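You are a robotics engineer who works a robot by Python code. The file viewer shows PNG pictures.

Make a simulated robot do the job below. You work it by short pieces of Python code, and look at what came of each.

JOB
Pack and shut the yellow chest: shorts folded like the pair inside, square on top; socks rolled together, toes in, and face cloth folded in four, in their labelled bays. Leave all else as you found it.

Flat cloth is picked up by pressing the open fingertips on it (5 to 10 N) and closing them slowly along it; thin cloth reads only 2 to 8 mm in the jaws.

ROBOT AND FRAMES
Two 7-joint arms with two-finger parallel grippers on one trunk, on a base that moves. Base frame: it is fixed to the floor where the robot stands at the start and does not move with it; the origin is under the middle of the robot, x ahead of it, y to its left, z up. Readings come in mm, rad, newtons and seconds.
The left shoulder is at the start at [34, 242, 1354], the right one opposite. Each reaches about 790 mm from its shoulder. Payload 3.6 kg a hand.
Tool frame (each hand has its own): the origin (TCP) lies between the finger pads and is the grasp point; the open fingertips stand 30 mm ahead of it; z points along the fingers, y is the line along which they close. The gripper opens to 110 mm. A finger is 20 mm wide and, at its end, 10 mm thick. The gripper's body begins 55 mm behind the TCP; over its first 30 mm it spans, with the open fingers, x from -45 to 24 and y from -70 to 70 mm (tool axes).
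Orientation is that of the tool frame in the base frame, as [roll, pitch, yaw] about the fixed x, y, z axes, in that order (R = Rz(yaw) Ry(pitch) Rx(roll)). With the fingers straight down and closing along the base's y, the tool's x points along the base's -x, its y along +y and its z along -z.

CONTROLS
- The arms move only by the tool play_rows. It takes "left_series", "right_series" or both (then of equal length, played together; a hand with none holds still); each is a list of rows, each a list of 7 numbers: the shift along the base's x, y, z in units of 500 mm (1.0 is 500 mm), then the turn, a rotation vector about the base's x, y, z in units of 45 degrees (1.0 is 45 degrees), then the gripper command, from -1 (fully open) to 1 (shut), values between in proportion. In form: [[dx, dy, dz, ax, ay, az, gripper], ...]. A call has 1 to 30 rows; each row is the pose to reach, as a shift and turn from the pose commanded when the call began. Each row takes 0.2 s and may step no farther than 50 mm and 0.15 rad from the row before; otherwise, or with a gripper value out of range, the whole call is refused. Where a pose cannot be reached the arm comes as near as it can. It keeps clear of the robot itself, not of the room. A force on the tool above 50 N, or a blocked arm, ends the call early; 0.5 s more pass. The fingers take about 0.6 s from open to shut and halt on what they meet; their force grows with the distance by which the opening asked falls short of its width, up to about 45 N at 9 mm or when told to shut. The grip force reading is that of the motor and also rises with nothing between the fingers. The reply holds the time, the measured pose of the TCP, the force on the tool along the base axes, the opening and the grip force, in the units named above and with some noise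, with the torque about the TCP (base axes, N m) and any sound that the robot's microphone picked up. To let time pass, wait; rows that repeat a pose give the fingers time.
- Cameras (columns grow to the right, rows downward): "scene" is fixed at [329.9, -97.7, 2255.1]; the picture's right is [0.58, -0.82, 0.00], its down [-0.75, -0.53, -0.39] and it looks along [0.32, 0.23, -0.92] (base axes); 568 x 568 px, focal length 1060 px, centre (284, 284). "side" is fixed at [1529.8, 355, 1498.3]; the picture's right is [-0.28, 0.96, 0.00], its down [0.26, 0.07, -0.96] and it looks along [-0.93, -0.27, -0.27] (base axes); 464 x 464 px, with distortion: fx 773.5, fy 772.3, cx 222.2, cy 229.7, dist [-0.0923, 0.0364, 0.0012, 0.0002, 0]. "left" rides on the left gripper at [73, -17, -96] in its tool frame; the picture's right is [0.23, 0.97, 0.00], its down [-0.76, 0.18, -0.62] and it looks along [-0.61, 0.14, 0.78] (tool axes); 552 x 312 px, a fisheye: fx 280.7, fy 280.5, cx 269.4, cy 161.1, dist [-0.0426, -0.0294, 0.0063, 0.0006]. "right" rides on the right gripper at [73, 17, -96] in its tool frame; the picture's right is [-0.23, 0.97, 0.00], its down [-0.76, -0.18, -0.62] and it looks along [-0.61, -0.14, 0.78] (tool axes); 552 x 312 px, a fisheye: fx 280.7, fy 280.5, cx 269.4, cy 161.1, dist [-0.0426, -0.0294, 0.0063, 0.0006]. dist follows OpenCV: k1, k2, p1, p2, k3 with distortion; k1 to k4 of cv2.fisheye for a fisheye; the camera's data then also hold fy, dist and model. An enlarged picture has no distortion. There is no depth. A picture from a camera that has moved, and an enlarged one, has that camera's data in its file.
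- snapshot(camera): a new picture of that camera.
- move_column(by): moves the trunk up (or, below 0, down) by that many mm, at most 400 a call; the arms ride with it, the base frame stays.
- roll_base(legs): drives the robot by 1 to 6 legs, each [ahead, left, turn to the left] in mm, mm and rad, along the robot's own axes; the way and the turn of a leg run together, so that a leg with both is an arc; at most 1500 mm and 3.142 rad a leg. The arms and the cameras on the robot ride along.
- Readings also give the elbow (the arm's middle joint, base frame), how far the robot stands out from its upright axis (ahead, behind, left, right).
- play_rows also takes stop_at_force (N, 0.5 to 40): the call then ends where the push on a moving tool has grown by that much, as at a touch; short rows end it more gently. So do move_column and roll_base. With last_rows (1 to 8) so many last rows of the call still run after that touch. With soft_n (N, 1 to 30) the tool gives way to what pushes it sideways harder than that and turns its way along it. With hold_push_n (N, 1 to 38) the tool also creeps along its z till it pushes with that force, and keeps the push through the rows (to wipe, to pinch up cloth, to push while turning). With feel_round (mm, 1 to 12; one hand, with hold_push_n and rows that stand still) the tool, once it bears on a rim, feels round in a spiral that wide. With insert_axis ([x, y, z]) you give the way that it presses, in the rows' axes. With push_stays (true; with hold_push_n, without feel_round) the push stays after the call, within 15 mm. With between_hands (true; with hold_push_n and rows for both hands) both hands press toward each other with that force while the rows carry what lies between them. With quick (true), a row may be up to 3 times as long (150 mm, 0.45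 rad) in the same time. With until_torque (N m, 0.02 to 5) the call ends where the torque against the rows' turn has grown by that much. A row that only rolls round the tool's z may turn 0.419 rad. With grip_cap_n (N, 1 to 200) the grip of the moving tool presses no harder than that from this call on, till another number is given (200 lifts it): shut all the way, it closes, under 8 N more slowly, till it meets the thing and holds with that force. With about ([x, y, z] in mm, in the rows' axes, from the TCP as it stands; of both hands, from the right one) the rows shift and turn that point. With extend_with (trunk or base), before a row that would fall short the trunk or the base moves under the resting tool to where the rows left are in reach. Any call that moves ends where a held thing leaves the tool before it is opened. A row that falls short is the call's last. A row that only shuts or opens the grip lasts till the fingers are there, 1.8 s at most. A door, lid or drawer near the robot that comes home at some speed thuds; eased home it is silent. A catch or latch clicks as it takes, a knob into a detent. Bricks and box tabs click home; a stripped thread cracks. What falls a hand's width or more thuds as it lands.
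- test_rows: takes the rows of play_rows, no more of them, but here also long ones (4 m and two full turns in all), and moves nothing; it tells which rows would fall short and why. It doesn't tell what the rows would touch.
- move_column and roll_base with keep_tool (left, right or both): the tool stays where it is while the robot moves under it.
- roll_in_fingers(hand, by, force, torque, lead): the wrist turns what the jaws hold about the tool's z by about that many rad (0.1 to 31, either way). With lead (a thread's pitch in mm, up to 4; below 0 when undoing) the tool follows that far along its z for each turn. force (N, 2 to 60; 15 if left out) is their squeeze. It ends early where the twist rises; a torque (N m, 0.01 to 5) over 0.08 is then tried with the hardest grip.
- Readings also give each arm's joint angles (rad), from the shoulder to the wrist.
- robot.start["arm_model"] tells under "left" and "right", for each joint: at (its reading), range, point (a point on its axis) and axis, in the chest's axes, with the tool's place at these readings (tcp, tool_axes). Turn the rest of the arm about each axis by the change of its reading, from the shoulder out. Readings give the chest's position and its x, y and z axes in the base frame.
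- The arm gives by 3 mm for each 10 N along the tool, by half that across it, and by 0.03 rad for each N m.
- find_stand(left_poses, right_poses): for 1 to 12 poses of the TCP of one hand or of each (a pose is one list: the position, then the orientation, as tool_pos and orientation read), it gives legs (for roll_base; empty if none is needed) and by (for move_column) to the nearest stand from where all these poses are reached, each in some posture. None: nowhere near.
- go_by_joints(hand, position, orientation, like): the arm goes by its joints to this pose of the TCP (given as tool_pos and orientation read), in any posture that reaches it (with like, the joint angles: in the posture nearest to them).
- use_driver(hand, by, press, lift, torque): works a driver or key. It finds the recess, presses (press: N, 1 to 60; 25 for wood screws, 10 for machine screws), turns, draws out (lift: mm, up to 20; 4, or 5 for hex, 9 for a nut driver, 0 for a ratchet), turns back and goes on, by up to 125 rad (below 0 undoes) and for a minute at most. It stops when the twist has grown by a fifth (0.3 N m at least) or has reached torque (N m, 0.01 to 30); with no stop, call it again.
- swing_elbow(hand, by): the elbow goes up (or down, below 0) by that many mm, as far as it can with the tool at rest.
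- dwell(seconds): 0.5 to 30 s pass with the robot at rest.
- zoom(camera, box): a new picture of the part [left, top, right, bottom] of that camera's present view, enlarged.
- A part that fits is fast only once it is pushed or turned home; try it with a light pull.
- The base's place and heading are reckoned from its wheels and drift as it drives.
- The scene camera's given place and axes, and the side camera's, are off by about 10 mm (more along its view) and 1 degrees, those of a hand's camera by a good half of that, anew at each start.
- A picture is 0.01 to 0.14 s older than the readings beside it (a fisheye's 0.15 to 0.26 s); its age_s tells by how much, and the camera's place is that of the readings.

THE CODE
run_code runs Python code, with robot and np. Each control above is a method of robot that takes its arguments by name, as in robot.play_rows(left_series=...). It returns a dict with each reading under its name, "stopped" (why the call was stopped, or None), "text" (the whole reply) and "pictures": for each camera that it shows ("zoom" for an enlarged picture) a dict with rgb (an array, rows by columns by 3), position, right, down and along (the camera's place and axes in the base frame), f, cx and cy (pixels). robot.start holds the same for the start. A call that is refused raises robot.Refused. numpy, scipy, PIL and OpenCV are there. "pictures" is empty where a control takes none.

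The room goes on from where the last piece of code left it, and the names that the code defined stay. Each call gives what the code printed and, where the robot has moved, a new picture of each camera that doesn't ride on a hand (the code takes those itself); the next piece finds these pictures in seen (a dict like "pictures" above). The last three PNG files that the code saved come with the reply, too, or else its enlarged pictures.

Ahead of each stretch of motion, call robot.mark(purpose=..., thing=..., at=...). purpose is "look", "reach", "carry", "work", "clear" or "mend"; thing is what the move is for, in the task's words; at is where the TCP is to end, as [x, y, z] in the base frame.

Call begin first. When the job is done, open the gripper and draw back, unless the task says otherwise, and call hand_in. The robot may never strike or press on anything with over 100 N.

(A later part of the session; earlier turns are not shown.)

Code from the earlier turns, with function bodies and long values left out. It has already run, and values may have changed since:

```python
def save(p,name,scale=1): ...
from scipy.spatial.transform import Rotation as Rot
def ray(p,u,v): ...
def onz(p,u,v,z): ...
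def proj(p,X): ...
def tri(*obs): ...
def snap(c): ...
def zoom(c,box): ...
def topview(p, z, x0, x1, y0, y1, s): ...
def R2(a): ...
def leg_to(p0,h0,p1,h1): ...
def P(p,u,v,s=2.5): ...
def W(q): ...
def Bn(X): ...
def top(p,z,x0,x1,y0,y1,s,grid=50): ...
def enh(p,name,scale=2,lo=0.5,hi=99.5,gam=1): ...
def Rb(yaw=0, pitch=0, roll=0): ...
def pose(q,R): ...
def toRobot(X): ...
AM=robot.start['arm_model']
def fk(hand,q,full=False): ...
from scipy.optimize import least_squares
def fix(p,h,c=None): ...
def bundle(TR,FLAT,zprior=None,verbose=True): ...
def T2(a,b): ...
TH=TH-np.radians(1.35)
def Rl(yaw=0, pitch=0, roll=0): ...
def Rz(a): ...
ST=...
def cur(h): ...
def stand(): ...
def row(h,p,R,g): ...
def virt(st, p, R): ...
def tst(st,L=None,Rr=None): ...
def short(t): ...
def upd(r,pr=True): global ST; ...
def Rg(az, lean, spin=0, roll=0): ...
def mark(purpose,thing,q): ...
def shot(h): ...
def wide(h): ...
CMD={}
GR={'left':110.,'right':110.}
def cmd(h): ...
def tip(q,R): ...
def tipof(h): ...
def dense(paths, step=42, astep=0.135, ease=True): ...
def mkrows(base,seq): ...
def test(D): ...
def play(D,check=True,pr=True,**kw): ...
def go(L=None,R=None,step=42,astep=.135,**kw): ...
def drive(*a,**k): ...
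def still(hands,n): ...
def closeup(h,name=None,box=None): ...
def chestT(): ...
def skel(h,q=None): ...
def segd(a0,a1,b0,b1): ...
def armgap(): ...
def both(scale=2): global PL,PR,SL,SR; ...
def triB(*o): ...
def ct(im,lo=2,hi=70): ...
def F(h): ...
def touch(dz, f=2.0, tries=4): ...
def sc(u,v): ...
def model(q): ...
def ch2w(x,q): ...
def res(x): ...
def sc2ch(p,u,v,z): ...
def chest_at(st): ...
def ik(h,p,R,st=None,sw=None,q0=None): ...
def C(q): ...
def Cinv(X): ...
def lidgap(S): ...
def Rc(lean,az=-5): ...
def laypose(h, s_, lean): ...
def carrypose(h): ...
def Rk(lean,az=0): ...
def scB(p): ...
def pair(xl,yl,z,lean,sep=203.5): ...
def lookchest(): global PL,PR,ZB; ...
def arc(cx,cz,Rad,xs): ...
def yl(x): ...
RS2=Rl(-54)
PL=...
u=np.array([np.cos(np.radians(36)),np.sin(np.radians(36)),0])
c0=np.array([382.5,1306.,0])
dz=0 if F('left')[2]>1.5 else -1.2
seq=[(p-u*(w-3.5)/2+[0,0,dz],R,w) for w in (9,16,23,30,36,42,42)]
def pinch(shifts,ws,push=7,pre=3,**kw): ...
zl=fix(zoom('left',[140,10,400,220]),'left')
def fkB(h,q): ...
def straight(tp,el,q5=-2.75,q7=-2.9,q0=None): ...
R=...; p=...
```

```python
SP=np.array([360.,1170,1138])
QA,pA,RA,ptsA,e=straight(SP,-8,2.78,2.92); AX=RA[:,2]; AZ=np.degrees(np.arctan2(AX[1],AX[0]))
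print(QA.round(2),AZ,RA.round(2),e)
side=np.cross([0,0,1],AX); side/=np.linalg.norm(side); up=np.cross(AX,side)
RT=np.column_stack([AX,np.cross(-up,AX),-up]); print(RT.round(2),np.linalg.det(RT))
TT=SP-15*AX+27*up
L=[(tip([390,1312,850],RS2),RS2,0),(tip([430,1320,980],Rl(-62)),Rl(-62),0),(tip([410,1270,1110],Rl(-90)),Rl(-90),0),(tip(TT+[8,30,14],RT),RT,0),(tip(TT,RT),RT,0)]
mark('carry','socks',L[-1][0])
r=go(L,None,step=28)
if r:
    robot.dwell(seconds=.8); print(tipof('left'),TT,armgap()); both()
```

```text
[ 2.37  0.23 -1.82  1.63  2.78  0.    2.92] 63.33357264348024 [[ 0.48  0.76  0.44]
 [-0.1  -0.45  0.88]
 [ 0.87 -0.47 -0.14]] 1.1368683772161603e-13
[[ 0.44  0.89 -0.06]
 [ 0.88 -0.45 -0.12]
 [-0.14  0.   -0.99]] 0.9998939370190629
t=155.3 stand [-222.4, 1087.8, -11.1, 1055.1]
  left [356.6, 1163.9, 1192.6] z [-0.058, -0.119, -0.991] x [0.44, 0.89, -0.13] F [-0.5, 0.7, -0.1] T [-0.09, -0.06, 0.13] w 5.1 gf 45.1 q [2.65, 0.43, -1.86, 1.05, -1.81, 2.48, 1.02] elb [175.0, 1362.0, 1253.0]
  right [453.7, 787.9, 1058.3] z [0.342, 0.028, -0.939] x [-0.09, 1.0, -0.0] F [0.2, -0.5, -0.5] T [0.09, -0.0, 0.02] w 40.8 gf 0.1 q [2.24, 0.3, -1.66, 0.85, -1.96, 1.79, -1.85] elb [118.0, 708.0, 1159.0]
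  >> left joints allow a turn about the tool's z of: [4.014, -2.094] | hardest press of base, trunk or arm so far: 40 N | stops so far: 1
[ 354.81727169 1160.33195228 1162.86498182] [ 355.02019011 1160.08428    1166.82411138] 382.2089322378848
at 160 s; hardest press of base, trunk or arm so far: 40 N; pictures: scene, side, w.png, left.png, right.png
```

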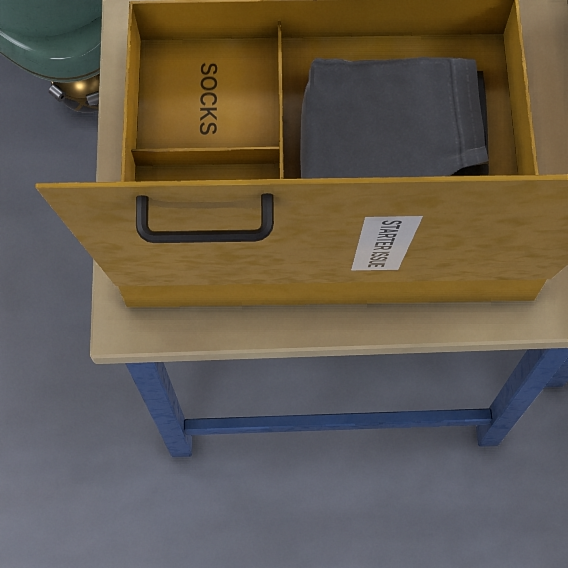

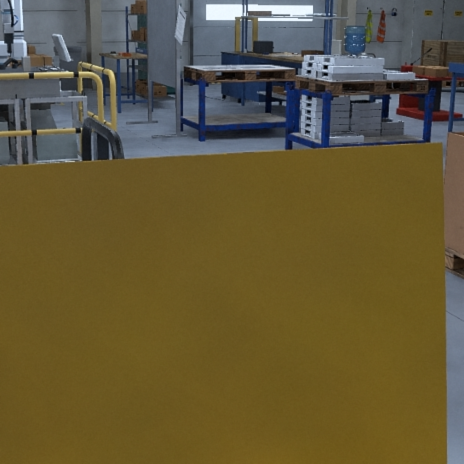

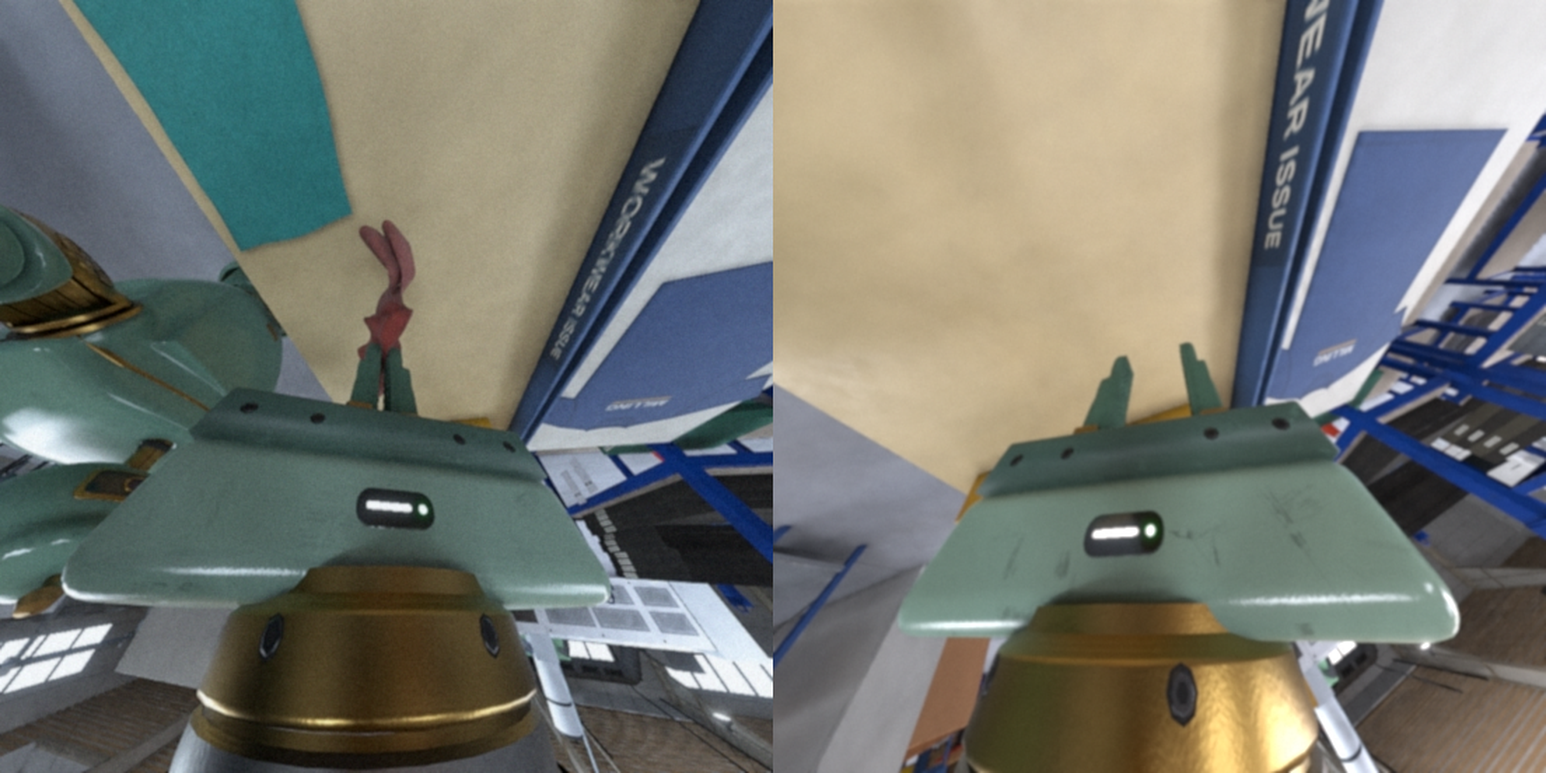

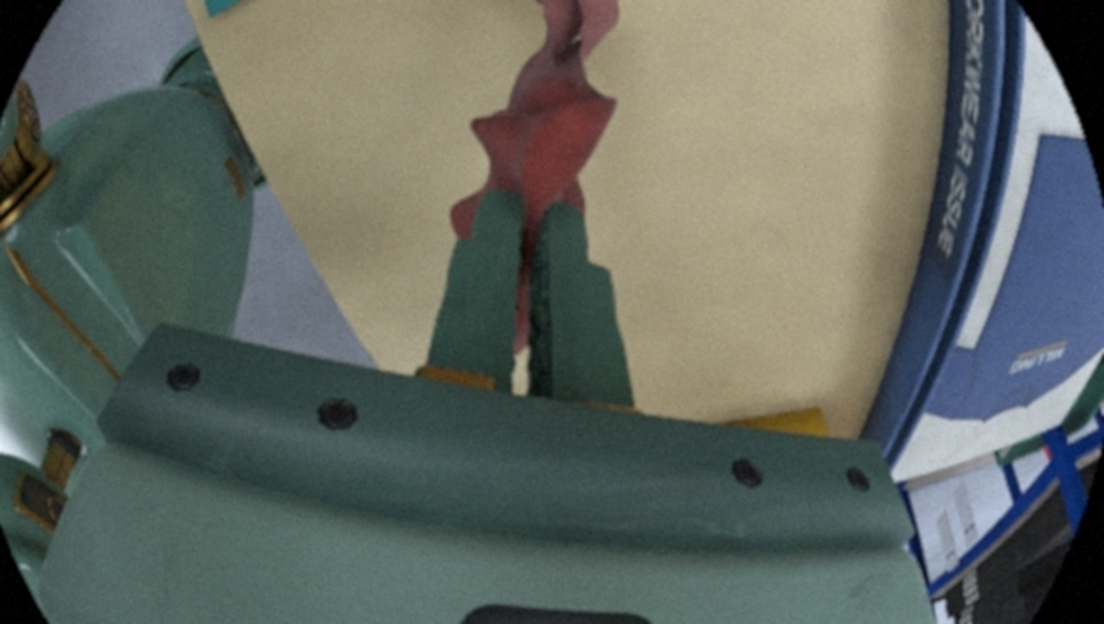

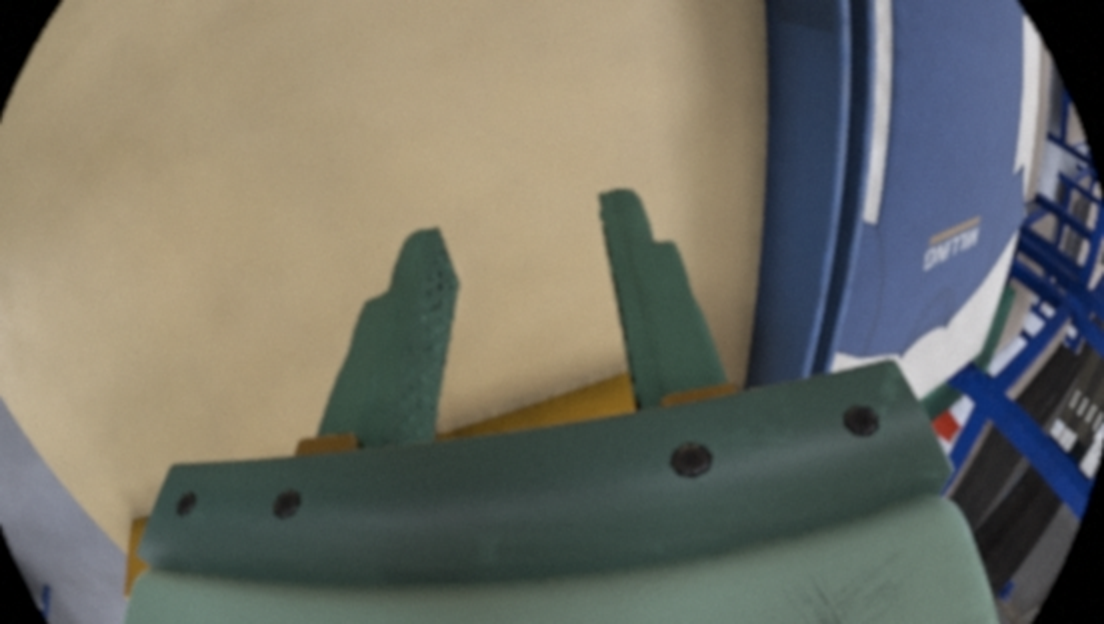

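```python
SP=np.array([325.,1075,1140])
best=None
for d in np.linspace(0,.8,41):
    q,p,R,pts,e=straight(SP,-8,2.78-d/2,2.92-d/2)
    if best is None or abs(R[2,1])<best[0]: best=(abs(R[2,1]),q,p,R,pts)
_,QA,pA,RA,ptsA=best; AX=RA[:,2]; print(QA.round(2),RA.round(2),ptsA[3].round())
q0=np.array(ST['right_joint angles'])
for s_ in np.linspace(0,1,11):
    p,R,pts=fkB('right',q0+s_*(QA-q0)); print((p+30*R[:,2]).round(),pts[5].round(),R[:,2].round(2))
```

```text
[ 2.45  0.54 -1.87  1.92  2.52  0.    2.66] [[ 0.06  0.88  0.48]
 [ 0.12 -0.48  0.87]
 [ 0.99  0.01 -0.14]] [  59.  645. 1198.]
[ 463.  790. 1031.] [ 388.  783. 1238.] [ 0.34  0.03 -0.94]
[ 441.  884. 1045.] [ 377.  798. 1237.] [ 0.29  0.39 -0.87]
[ 405.  965. 1081.] [ 365.  813. 1235.] [ 0.18  0.69 -0.7 ]
[ 367. 1023. 1135.] [ 351.  826. 1231.] [ 0.07  0.9  -0.44]
[ 341. 1056. 1194.] [ 336.  838. 1225.] [ 0.02  0.99 -0.14]
[ 333. 1067. 1246.] [ 320.  849. 1219.] [0.06 0.99 0.12]
[ 343. 1065. 1276.] [ 302.  859. 1211.] [0.18 0.94 0.3 ]
[ 360. 1060. 1276.] [ 284.  868. 1202.] [0.35 0.88 0.34]
[ 371. 1059. 1246.] [ 263.  875. 1192.] [0.49 0.84 0.24]
[ 362. 1064. 1195.] [ 242.  880. 1181.] [0.55 0.84 0.06]
[ 325. 1075. 1140.] [ 220.  884. 1171.] [ 0.48  0.87 -0.14]
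at 160 s; hardest press of base, trunk or arm so far: 40 N; pictures: none, as the robot has not moved
```

```python
import inspect
both()
s=snap('side'); save(s,'side.png',2)
```

```text
at 160 s; hardest press of base, trunk or arm so far: 40 N; pictures: left.png, right.png, side.png
```

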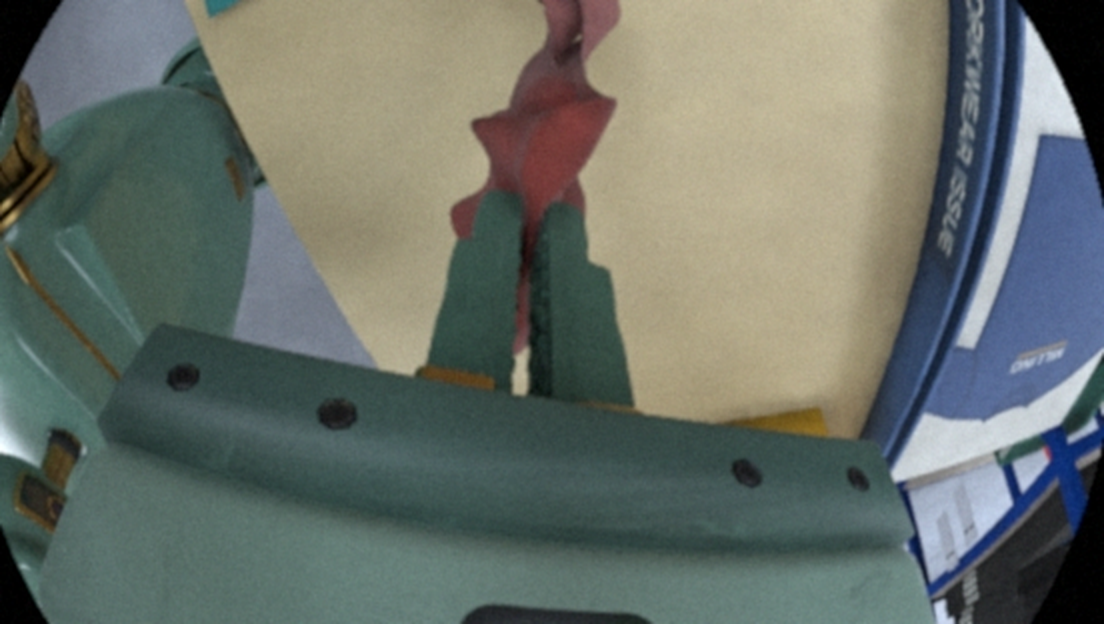

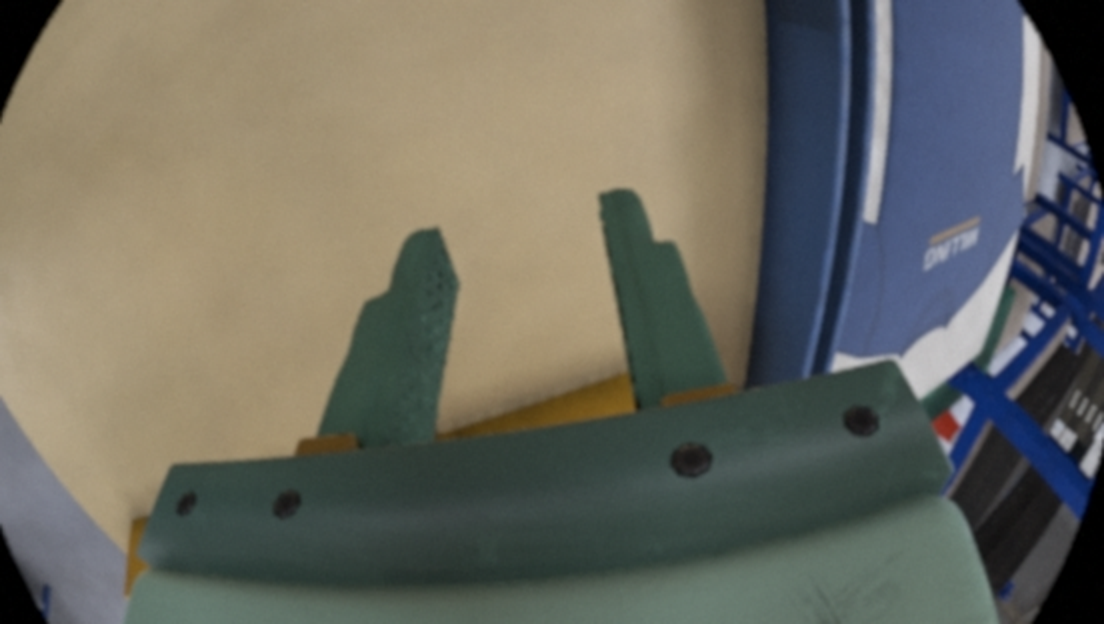

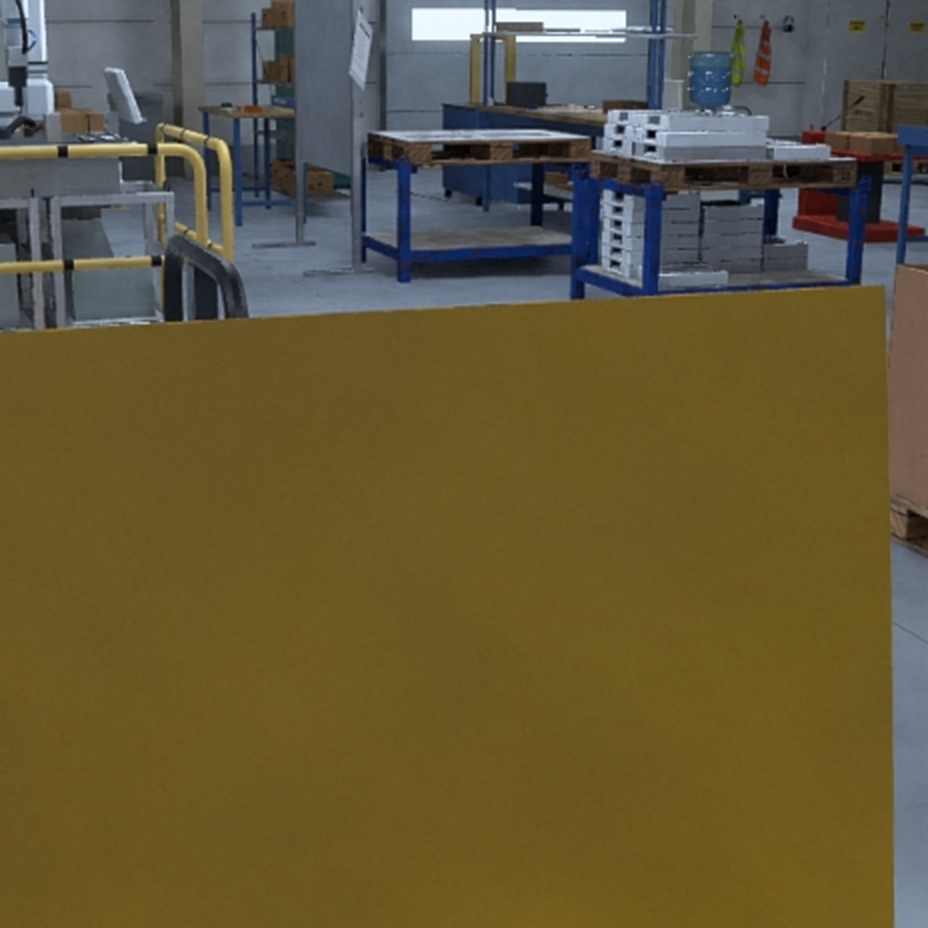

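```python
def gbj(h,q,pr=True):
    p,R,_=fkB(h,q)
    r=robot.go_by_joints(hand=h,position=W(p).tolist(),orientation=Rot.from_matrix(Rz(TH)@R).as_euler('xyz').tolist(),like=[float(v) for v in q])
    CMD.pop(h,None); return upd(r,pr)
mark('reach','socks',pA)
r=gbj('right',QA)
both()
print(tipof('right'),tipof('left'),armgap())
```

```text
t=166.1 stand [-222.4, 1087.8, -11.1, 1056.2]
  left [356.5, 1164.0, 1192.9] z [-0.06, -0.12, -0.991] x [0.45, 0.88, -0.13] F [-0.3, 0.6, 0.1] T [-0.06, -0.04, 0.12] w 5.1 gf 45.0 q [2.65, 0.43, -1.86, 1.05, -1.81, 2.48, 1.01] elb [175.0, 1362.0, 1254.0]
  right [310.2, 1048.7, 1144.7] z [0.477, 0.867, -0.14] x [0.07, 0.12, 0.99] F [0.3, -0.2, -0.4] T [0.05, -0.01, 0.07] w 40.8 gf 0.1 q [2.45, 0.55, -1.87, 1.92, 2.57, -0.0, 2.62] elb [58.0, 645.0, 1199.0]
  >> hardest press of base, trunk or arm so far: 40 N | stops so far: 1
[ 324.52063103 1074.75826265 1140.49085984] [ 354.7237215  1160.44098444 1163.17296528] 132.89908153560498
at 166 s; hardest press of base, trunk or arm so far: 40 N; pictures: scene, side, w.png, left.png, right.png
```

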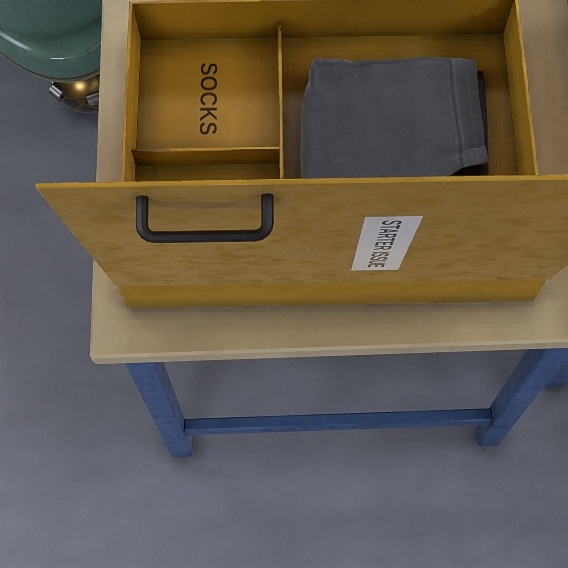

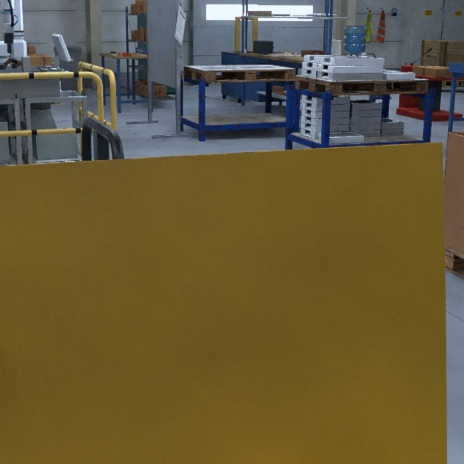

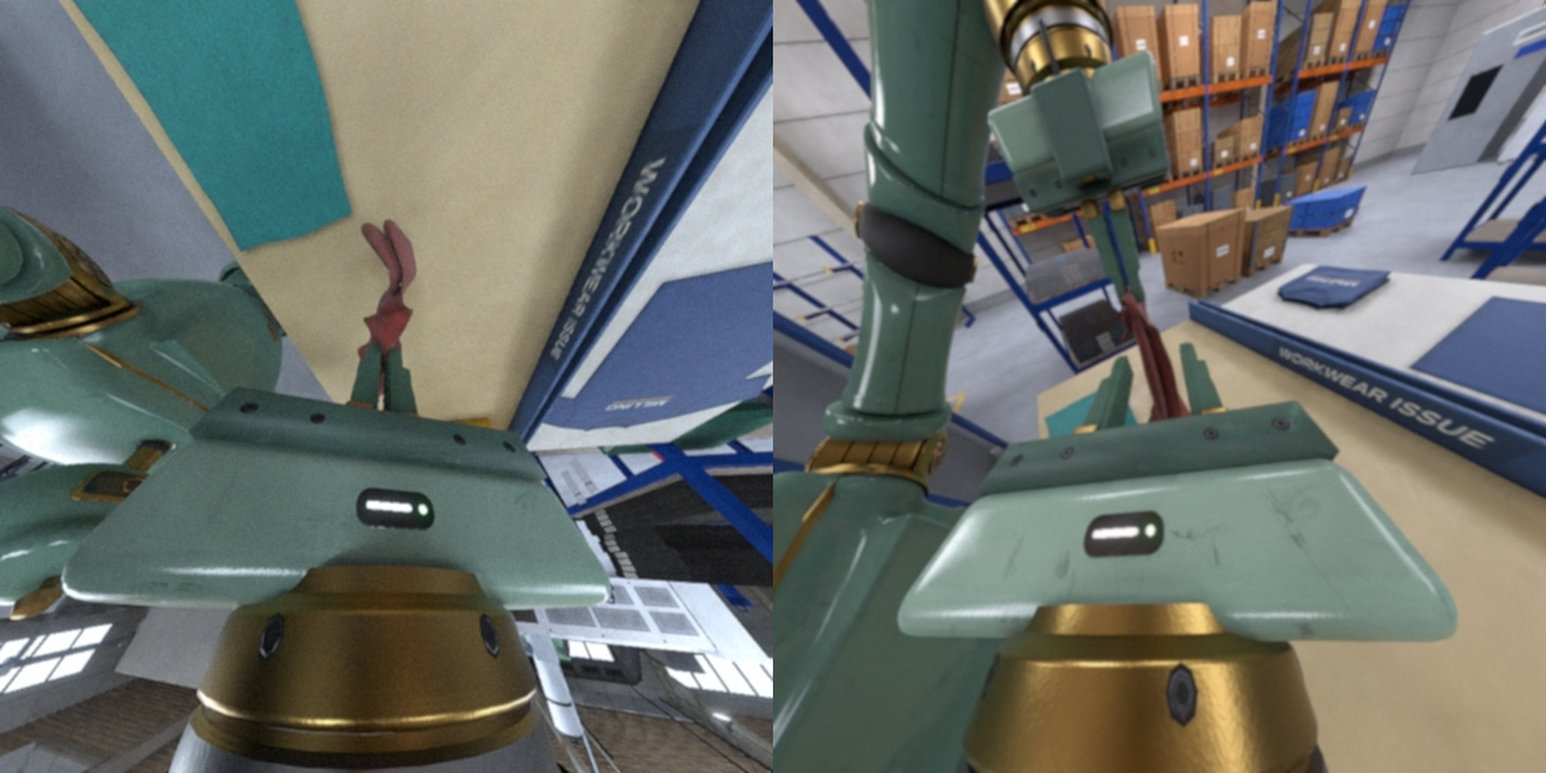

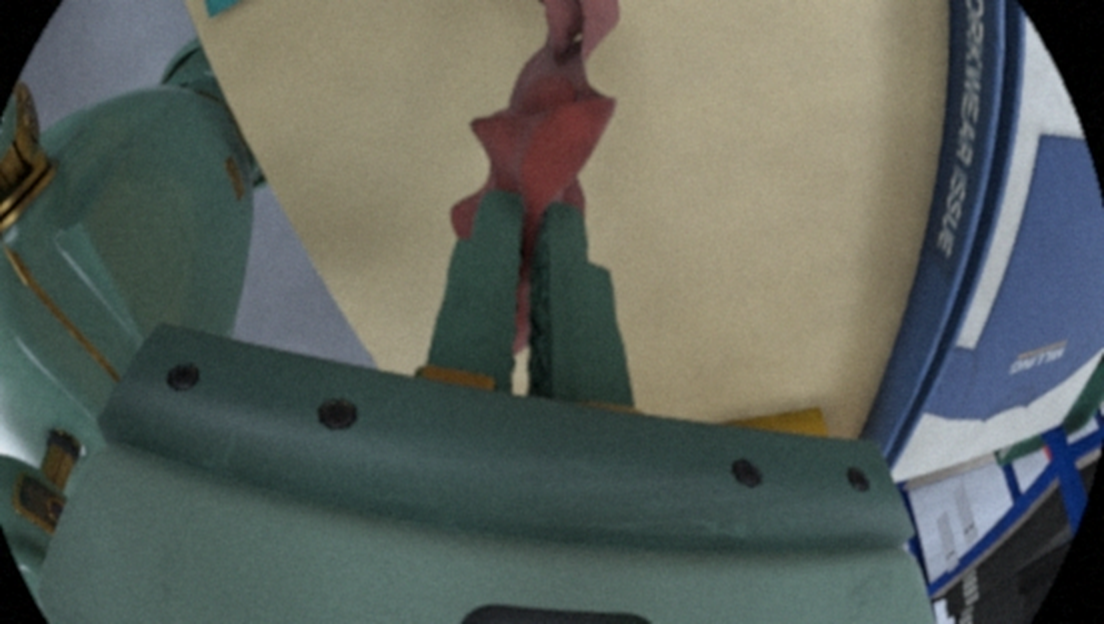

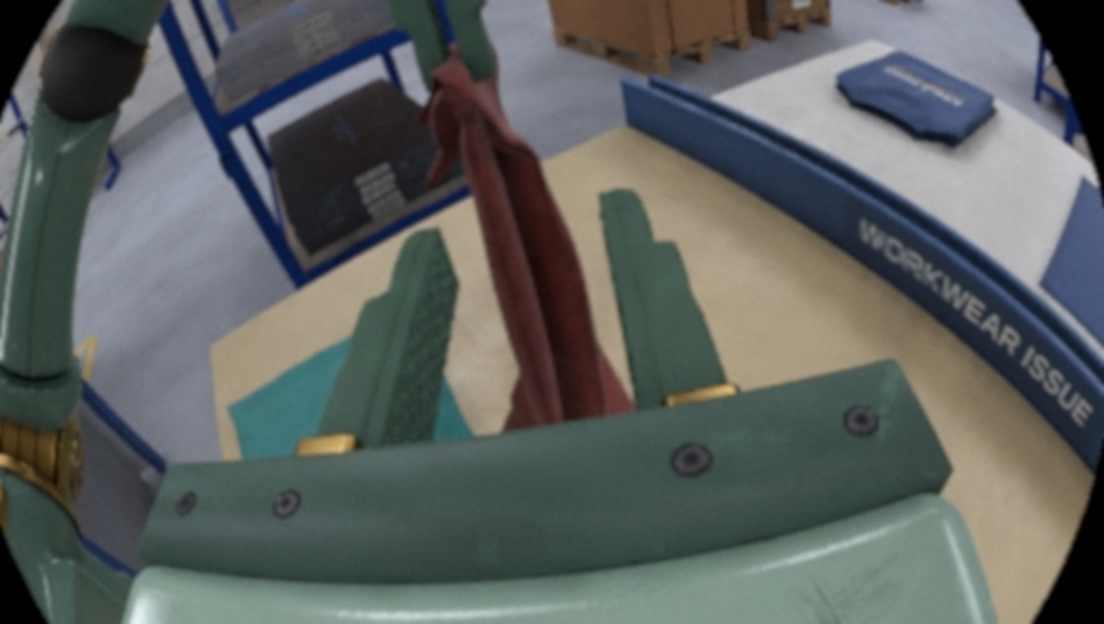

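```python
SP=tipof('right'); RA=cur('right')[1]; AX=RA[:,2].copy()
side=np.cross(AX,[0,0,1]); side/=np.linalg.norm(side); up=np.cross(side,AX)
RT=np.c_[AX,side,-up]; print(np.linalg.det(RT),RT.round(3))
P1=SP+55*AX+29*up+1*side; P2=SP-15*AX+27*up+1*side
mark('work','socks',tip(P2,RT))
pr_,Rr_=cur('right')
D=dense({'left':[(tip(P1,RT),RT,0),(tip(P2,RT),RT,0)],'right':[(pr_,Rr_,56),(pr_,Rr_,56)]},step=18)
print(len(D['left']),test(D))
```

```text
1.0000000000000004 [[ 0.477  0.876 -0.068]
 [ 0.867 -0.482 -0.123]
 [-0.14   0.    -0.99 ]]
7 every row is in reach
at 166 s; hardest press of base, trunk or arm so far: 40 N; pictures: scene, side
```

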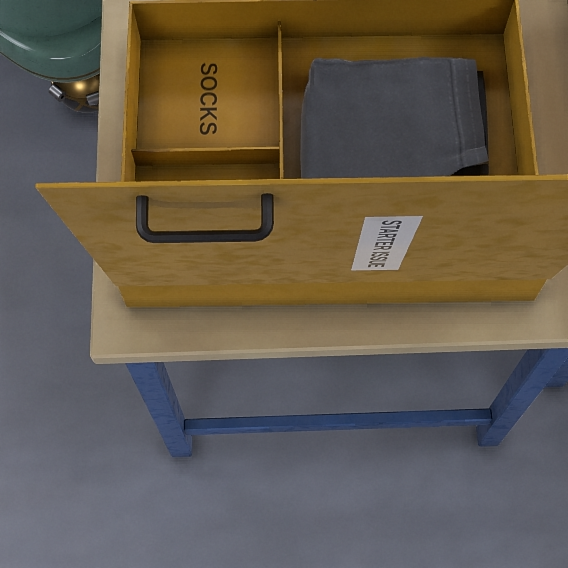

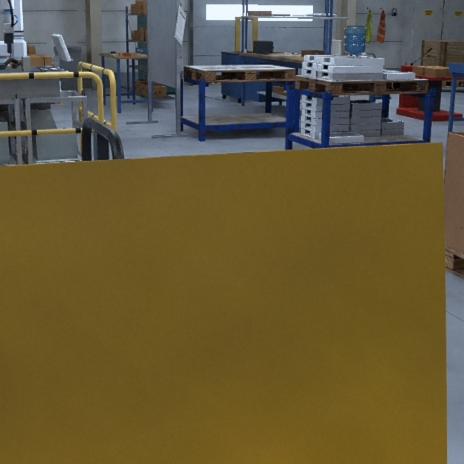

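```python
r=play(D,check=False)
both(); print(tipof('right'),tipof('left'),armgap())
```

```text
t=167.9 stand [-222.4, 1087.8, -11.1, 1056.2]
  left [321.5, 1068.2, 1195.5] z [-0.069, -0.121, -0.99] x [0.48, 0.87, -0.14] F [-0.2, 0.6, -0.2] T [-0.08, -0.02, 0.11] w 5.1 gf 44.9 q [2.61, 0.24, -1.73, 1.01, -1.76, 2.43, 1.21] elb [180.0, 1301.0, 1257.0]
  right [310.5, 1048.9, 1144.2] z [0.477, 0.867, -0.141] x [0.06, 0.13, 0.99] F [0.3, -0.2, -0.2] T [0.02, -0.0, 0.06] w 55.9 gf 0.1 q [2.45, 0.55, -1.87, 1.92, 2.57, 0.0, 2.61] elb [58.0, 645.0, 1198.0]
  >> left joints allow a turn about the tool's z of: [4.189, -1.92] | right joints allow a turn about the tool's z of: [0.698, -6.283] | hardest press of base, trunk or arm so far: 40 N | stops so far: 1
[ 324.86262976 1074.87666735 1139.96384329] [ 319.46094017 1064.55548025 1165.79355779] 55.4856810116248
at 171 s; hardest press of base, trunk or arm so far: 40 N; pictures: scene, side, w.png, left.png, right.png
```

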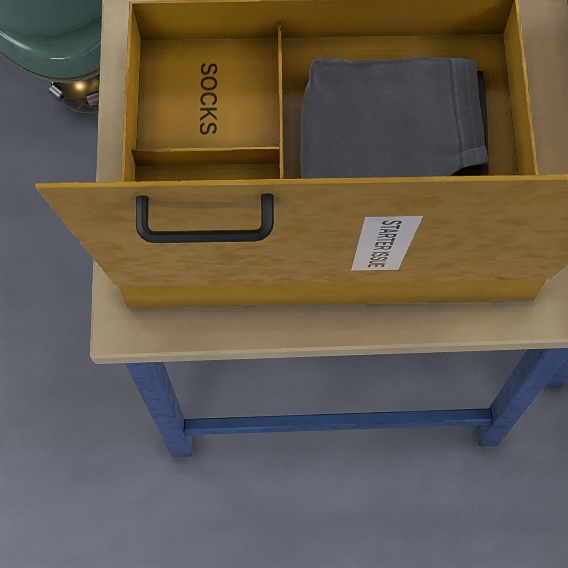

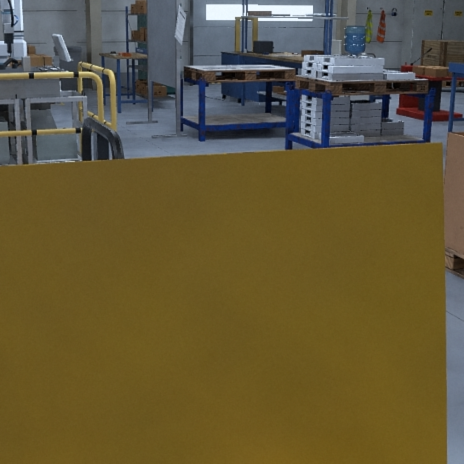

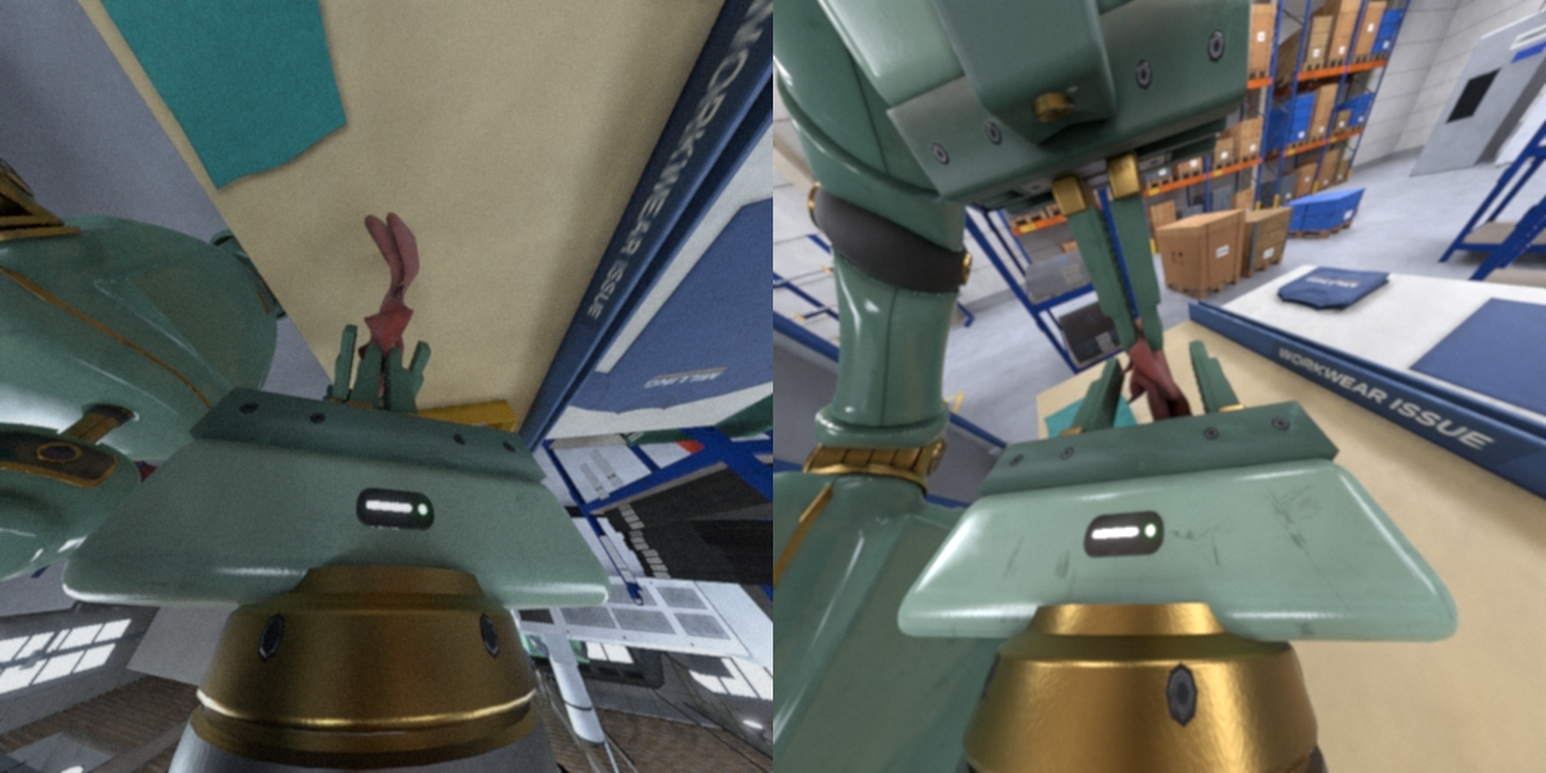

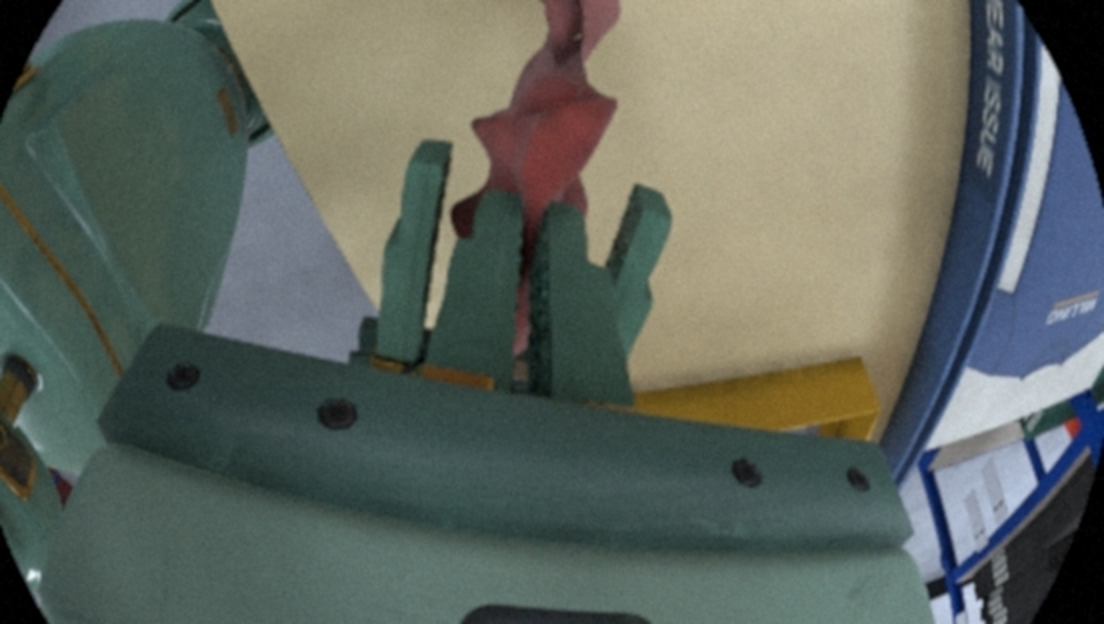

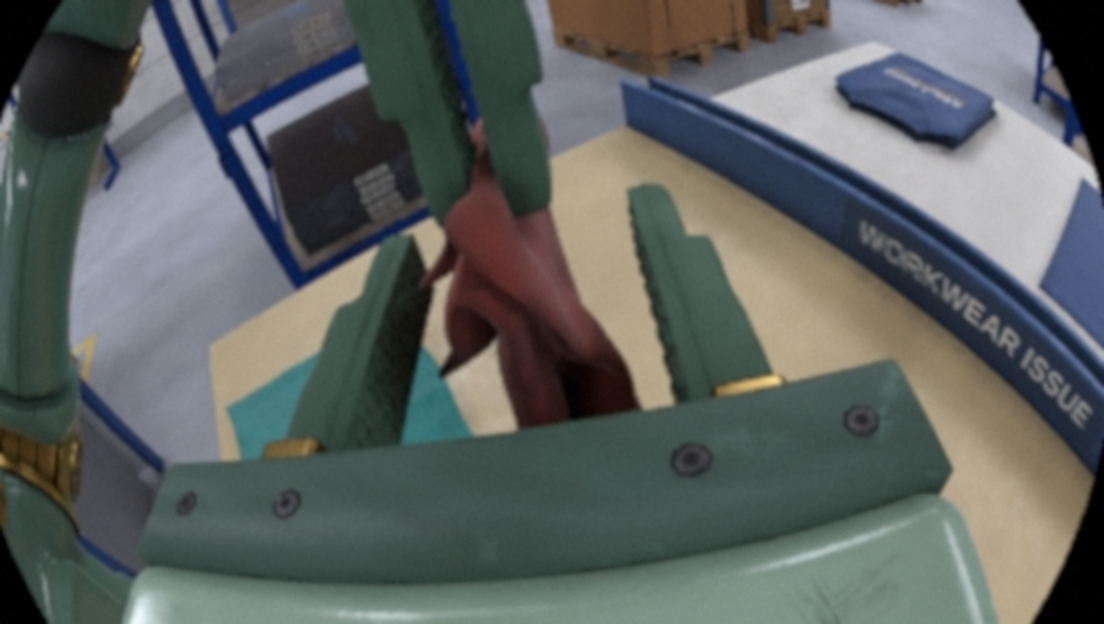

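```python
pr_,Rr_=cmd('right')
mark('reach','socks',pr_)
r=play({'right':[(pr_,Rr_,0)]},check=False)
if ST['right_grip_width']>2.0:
    P3=SP+8*AX+72*up
    mark('clear','socks',tip(P3,RT))
    pl,_=cmd('left')
    D=dense({'left':[(pl+3*up,RT,20),(pl+20*up+3*AX,RT,45),(tip(P3,RT),RT,84)]},step=14)
    r=play(D)
both()
```

```text
t=175.7 stand [-222.4, 1087.8, -11.1, 1056.2]
  left [322.8, 1068.3, 1195.5] z [-0.063, -0.122, -0.99] x [0.48, 0.87, -0.14] F [3.8, -1.2, 0.3] T [-0.11, -0.14, 0.08] w 5.1 gf 45.0 q [2.61, 0.24, -1.73, 1.0, -1.76, 2.43, 1.21] elb [180.0, 1301.0, 1257.0]
  right [309.2, 1049.6, 1144.4] z [0.478, 0.867, -0.142] x [0.06, 0.13, 0.99] F [-3.9, 1.3, -0.2] T [0.0, -0.06, 0.18] w 6.5 gf 23.6 q [2.46, 0.54, -1.88, 1.92, 2.57, 0.0, 2.62] elb [57.0, 646.0, 1201.0]
  >> right joints allow a turn about the tool's z of: [0.698, -6.283] | hardest press of base, trunk or arm so far: 40 N | stops so far: 1
t=177.5 stand [-222.4, 1087.8, -11.1, 1056.2]
  left [334.8, 1095.0, 1236.7] z [-0.068, -0.12, -0.99] x [0.48, 0.87, -0.14] F [0.1, 0.7, 0.1] T [-0.07, 0.02, 0.01] w 84.0 gf 0.1 q [2.71, 0.16, -1.94, 0.75, -1.8, 2.65, 0.83] elb [159.0, 1282.0, 1278.0]
  right [310.4, 1049.1, 1144.4] z [0.482, 0.865, -0.142] x [0.07, 0.13, 0.99] F [0.3, -0.3, -0.3] T [0.04, 0.01, 0.06] w 6.5 gf 23.8 q [2.46, 0.54, -1.88, 1.92, 2.57, 0.01, 2.62] elb [57.0, 647.0, 1201.0]
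  >> left joints allow a turn about the tool's z of: [3.84, -2.269] | hardest press of base, trunk or arm so far: 40 N | stops so far: 1
at 177 s; hardest press of base, trunk or arm so far: 40 N; pictures: scene, side, w.png, left.png, right.png
```

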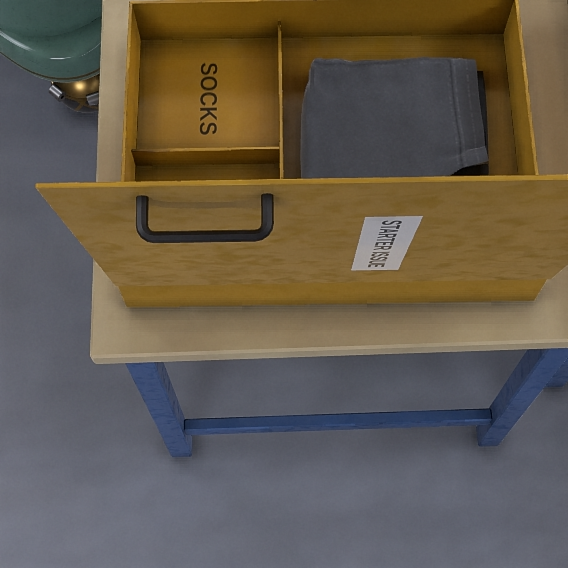

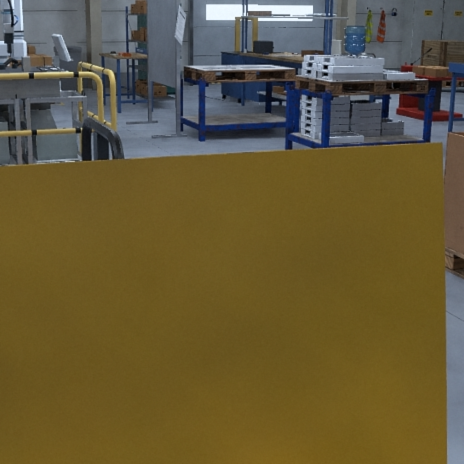

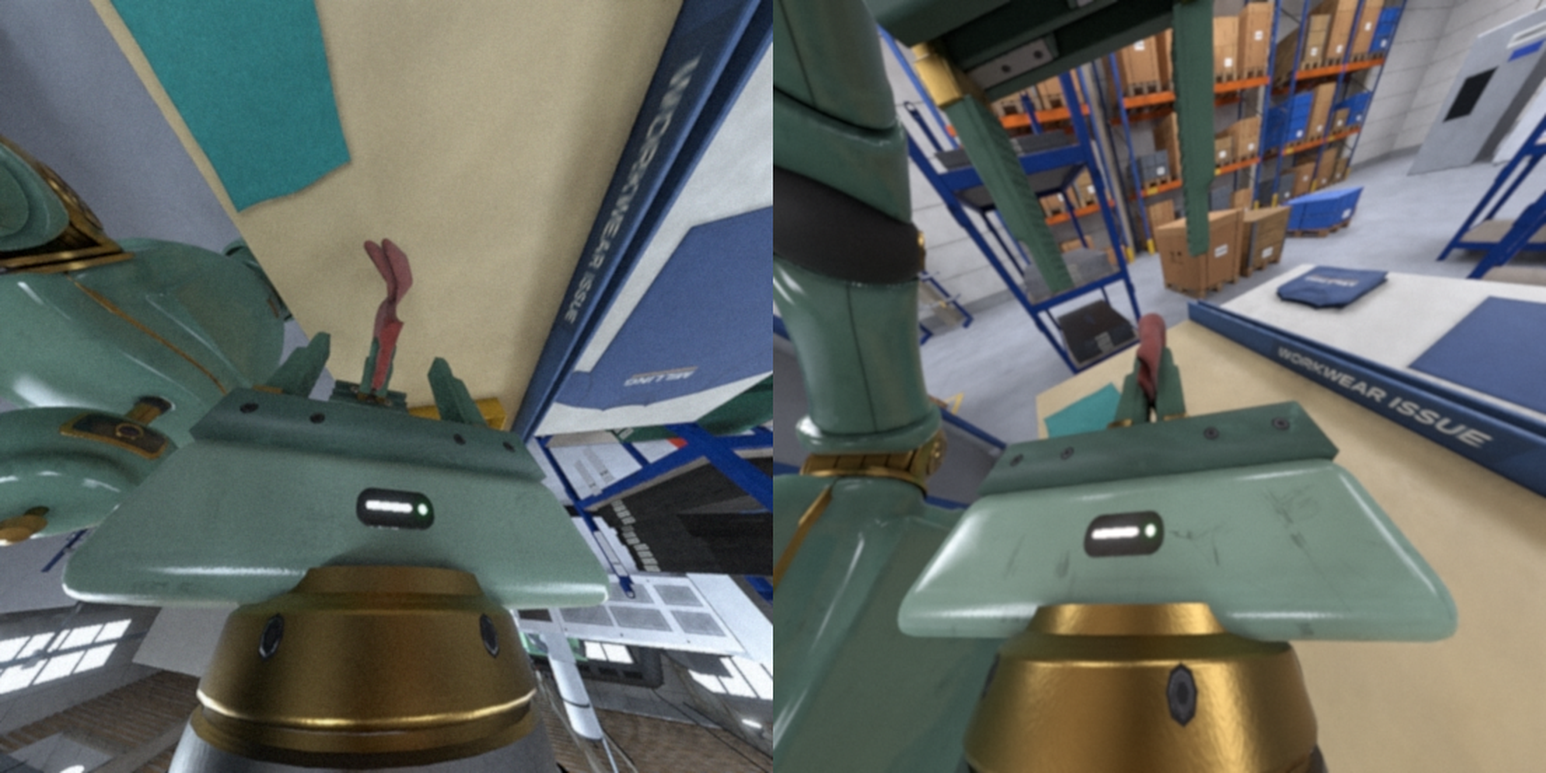

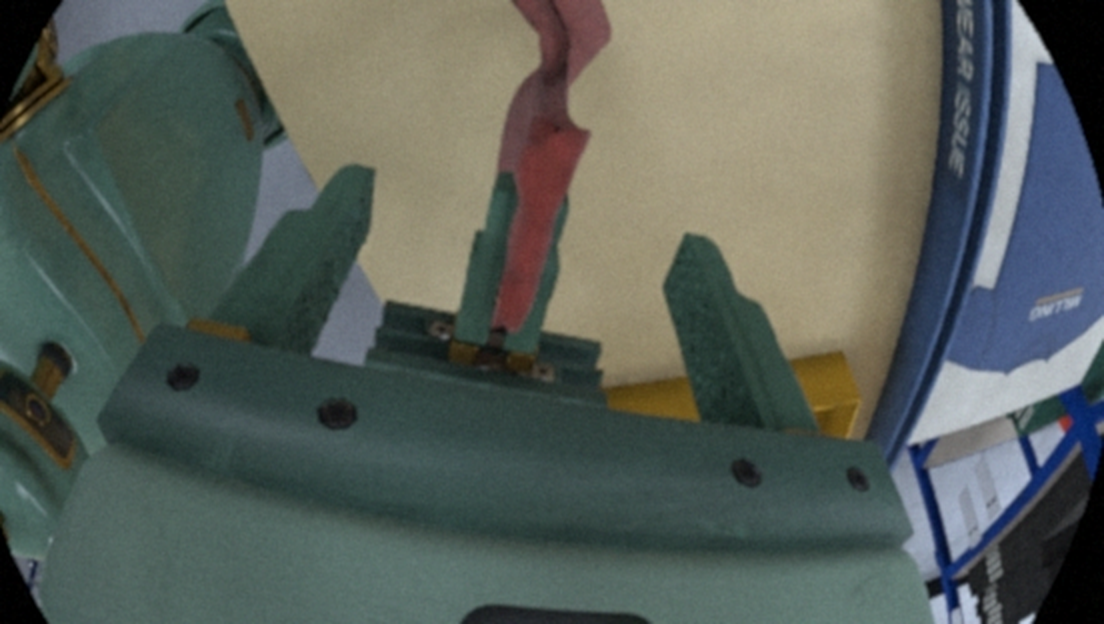

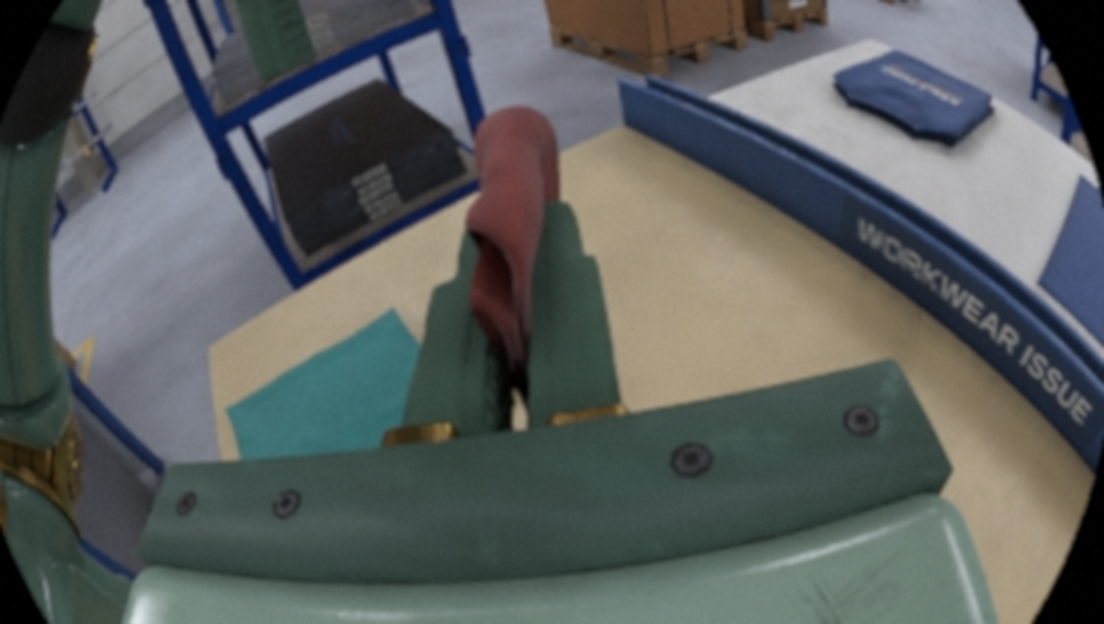

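```python
SP=tipof('right'); RA=cur('right')[1]; AX=RA[:,2].copy()
side=np.cross(AX,[0,0,1]); side/=np.linalg.norm(side); up=np.cross(side,AX)
def S_(P): d=np.array(P)-SP; return np.array([d@AX,d@side,d@up]).round(1)
k=PL['rgb'].shape[0]/773; print(PL['rgb'].shape)
for nm,(u,v) in {'cuffA':(368,241),'cuffB':(388,239),'cuffB2':(411,285)}.items():
    for z in (805,830,860): print(nm,z,S_(Bn(onz(PL,u*k,v*k,z))))
z=fix(zoom('left',[190,0,370,180]),'left'); save(z,'a.png',1.5)
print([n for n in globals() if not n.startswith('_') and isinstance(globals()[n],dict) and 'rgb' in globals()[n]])
import os; print(sorted(os.listdir('.')))
```

```text
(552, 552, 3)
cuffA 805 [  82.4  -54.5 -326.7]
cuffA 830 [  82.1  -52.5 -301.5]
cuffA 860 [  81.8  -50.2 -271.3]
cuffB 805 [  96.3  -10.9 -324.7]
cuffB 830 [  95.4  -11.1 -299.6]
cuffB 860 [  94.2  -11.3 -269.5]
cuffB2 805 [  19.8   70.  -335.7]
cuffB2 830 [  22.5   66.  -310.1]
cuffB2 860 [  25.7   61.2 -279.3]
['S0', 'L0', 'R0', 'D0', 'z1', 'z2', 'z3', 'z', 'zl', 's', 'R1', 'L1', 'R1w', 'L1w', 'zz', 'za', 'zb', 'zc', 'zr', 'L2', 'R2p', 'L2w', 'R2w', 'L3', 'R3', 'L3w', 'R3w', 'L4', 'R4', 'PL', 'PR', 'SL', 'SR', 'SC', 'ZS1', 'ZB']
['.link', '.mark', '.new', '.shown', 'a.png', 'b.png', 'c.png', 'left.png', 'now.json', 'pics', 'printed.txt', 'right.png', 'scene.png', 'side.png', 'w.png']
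at 177 s; hardest press of base, trunk or arm so far: 40 N; pictures: a.png
```

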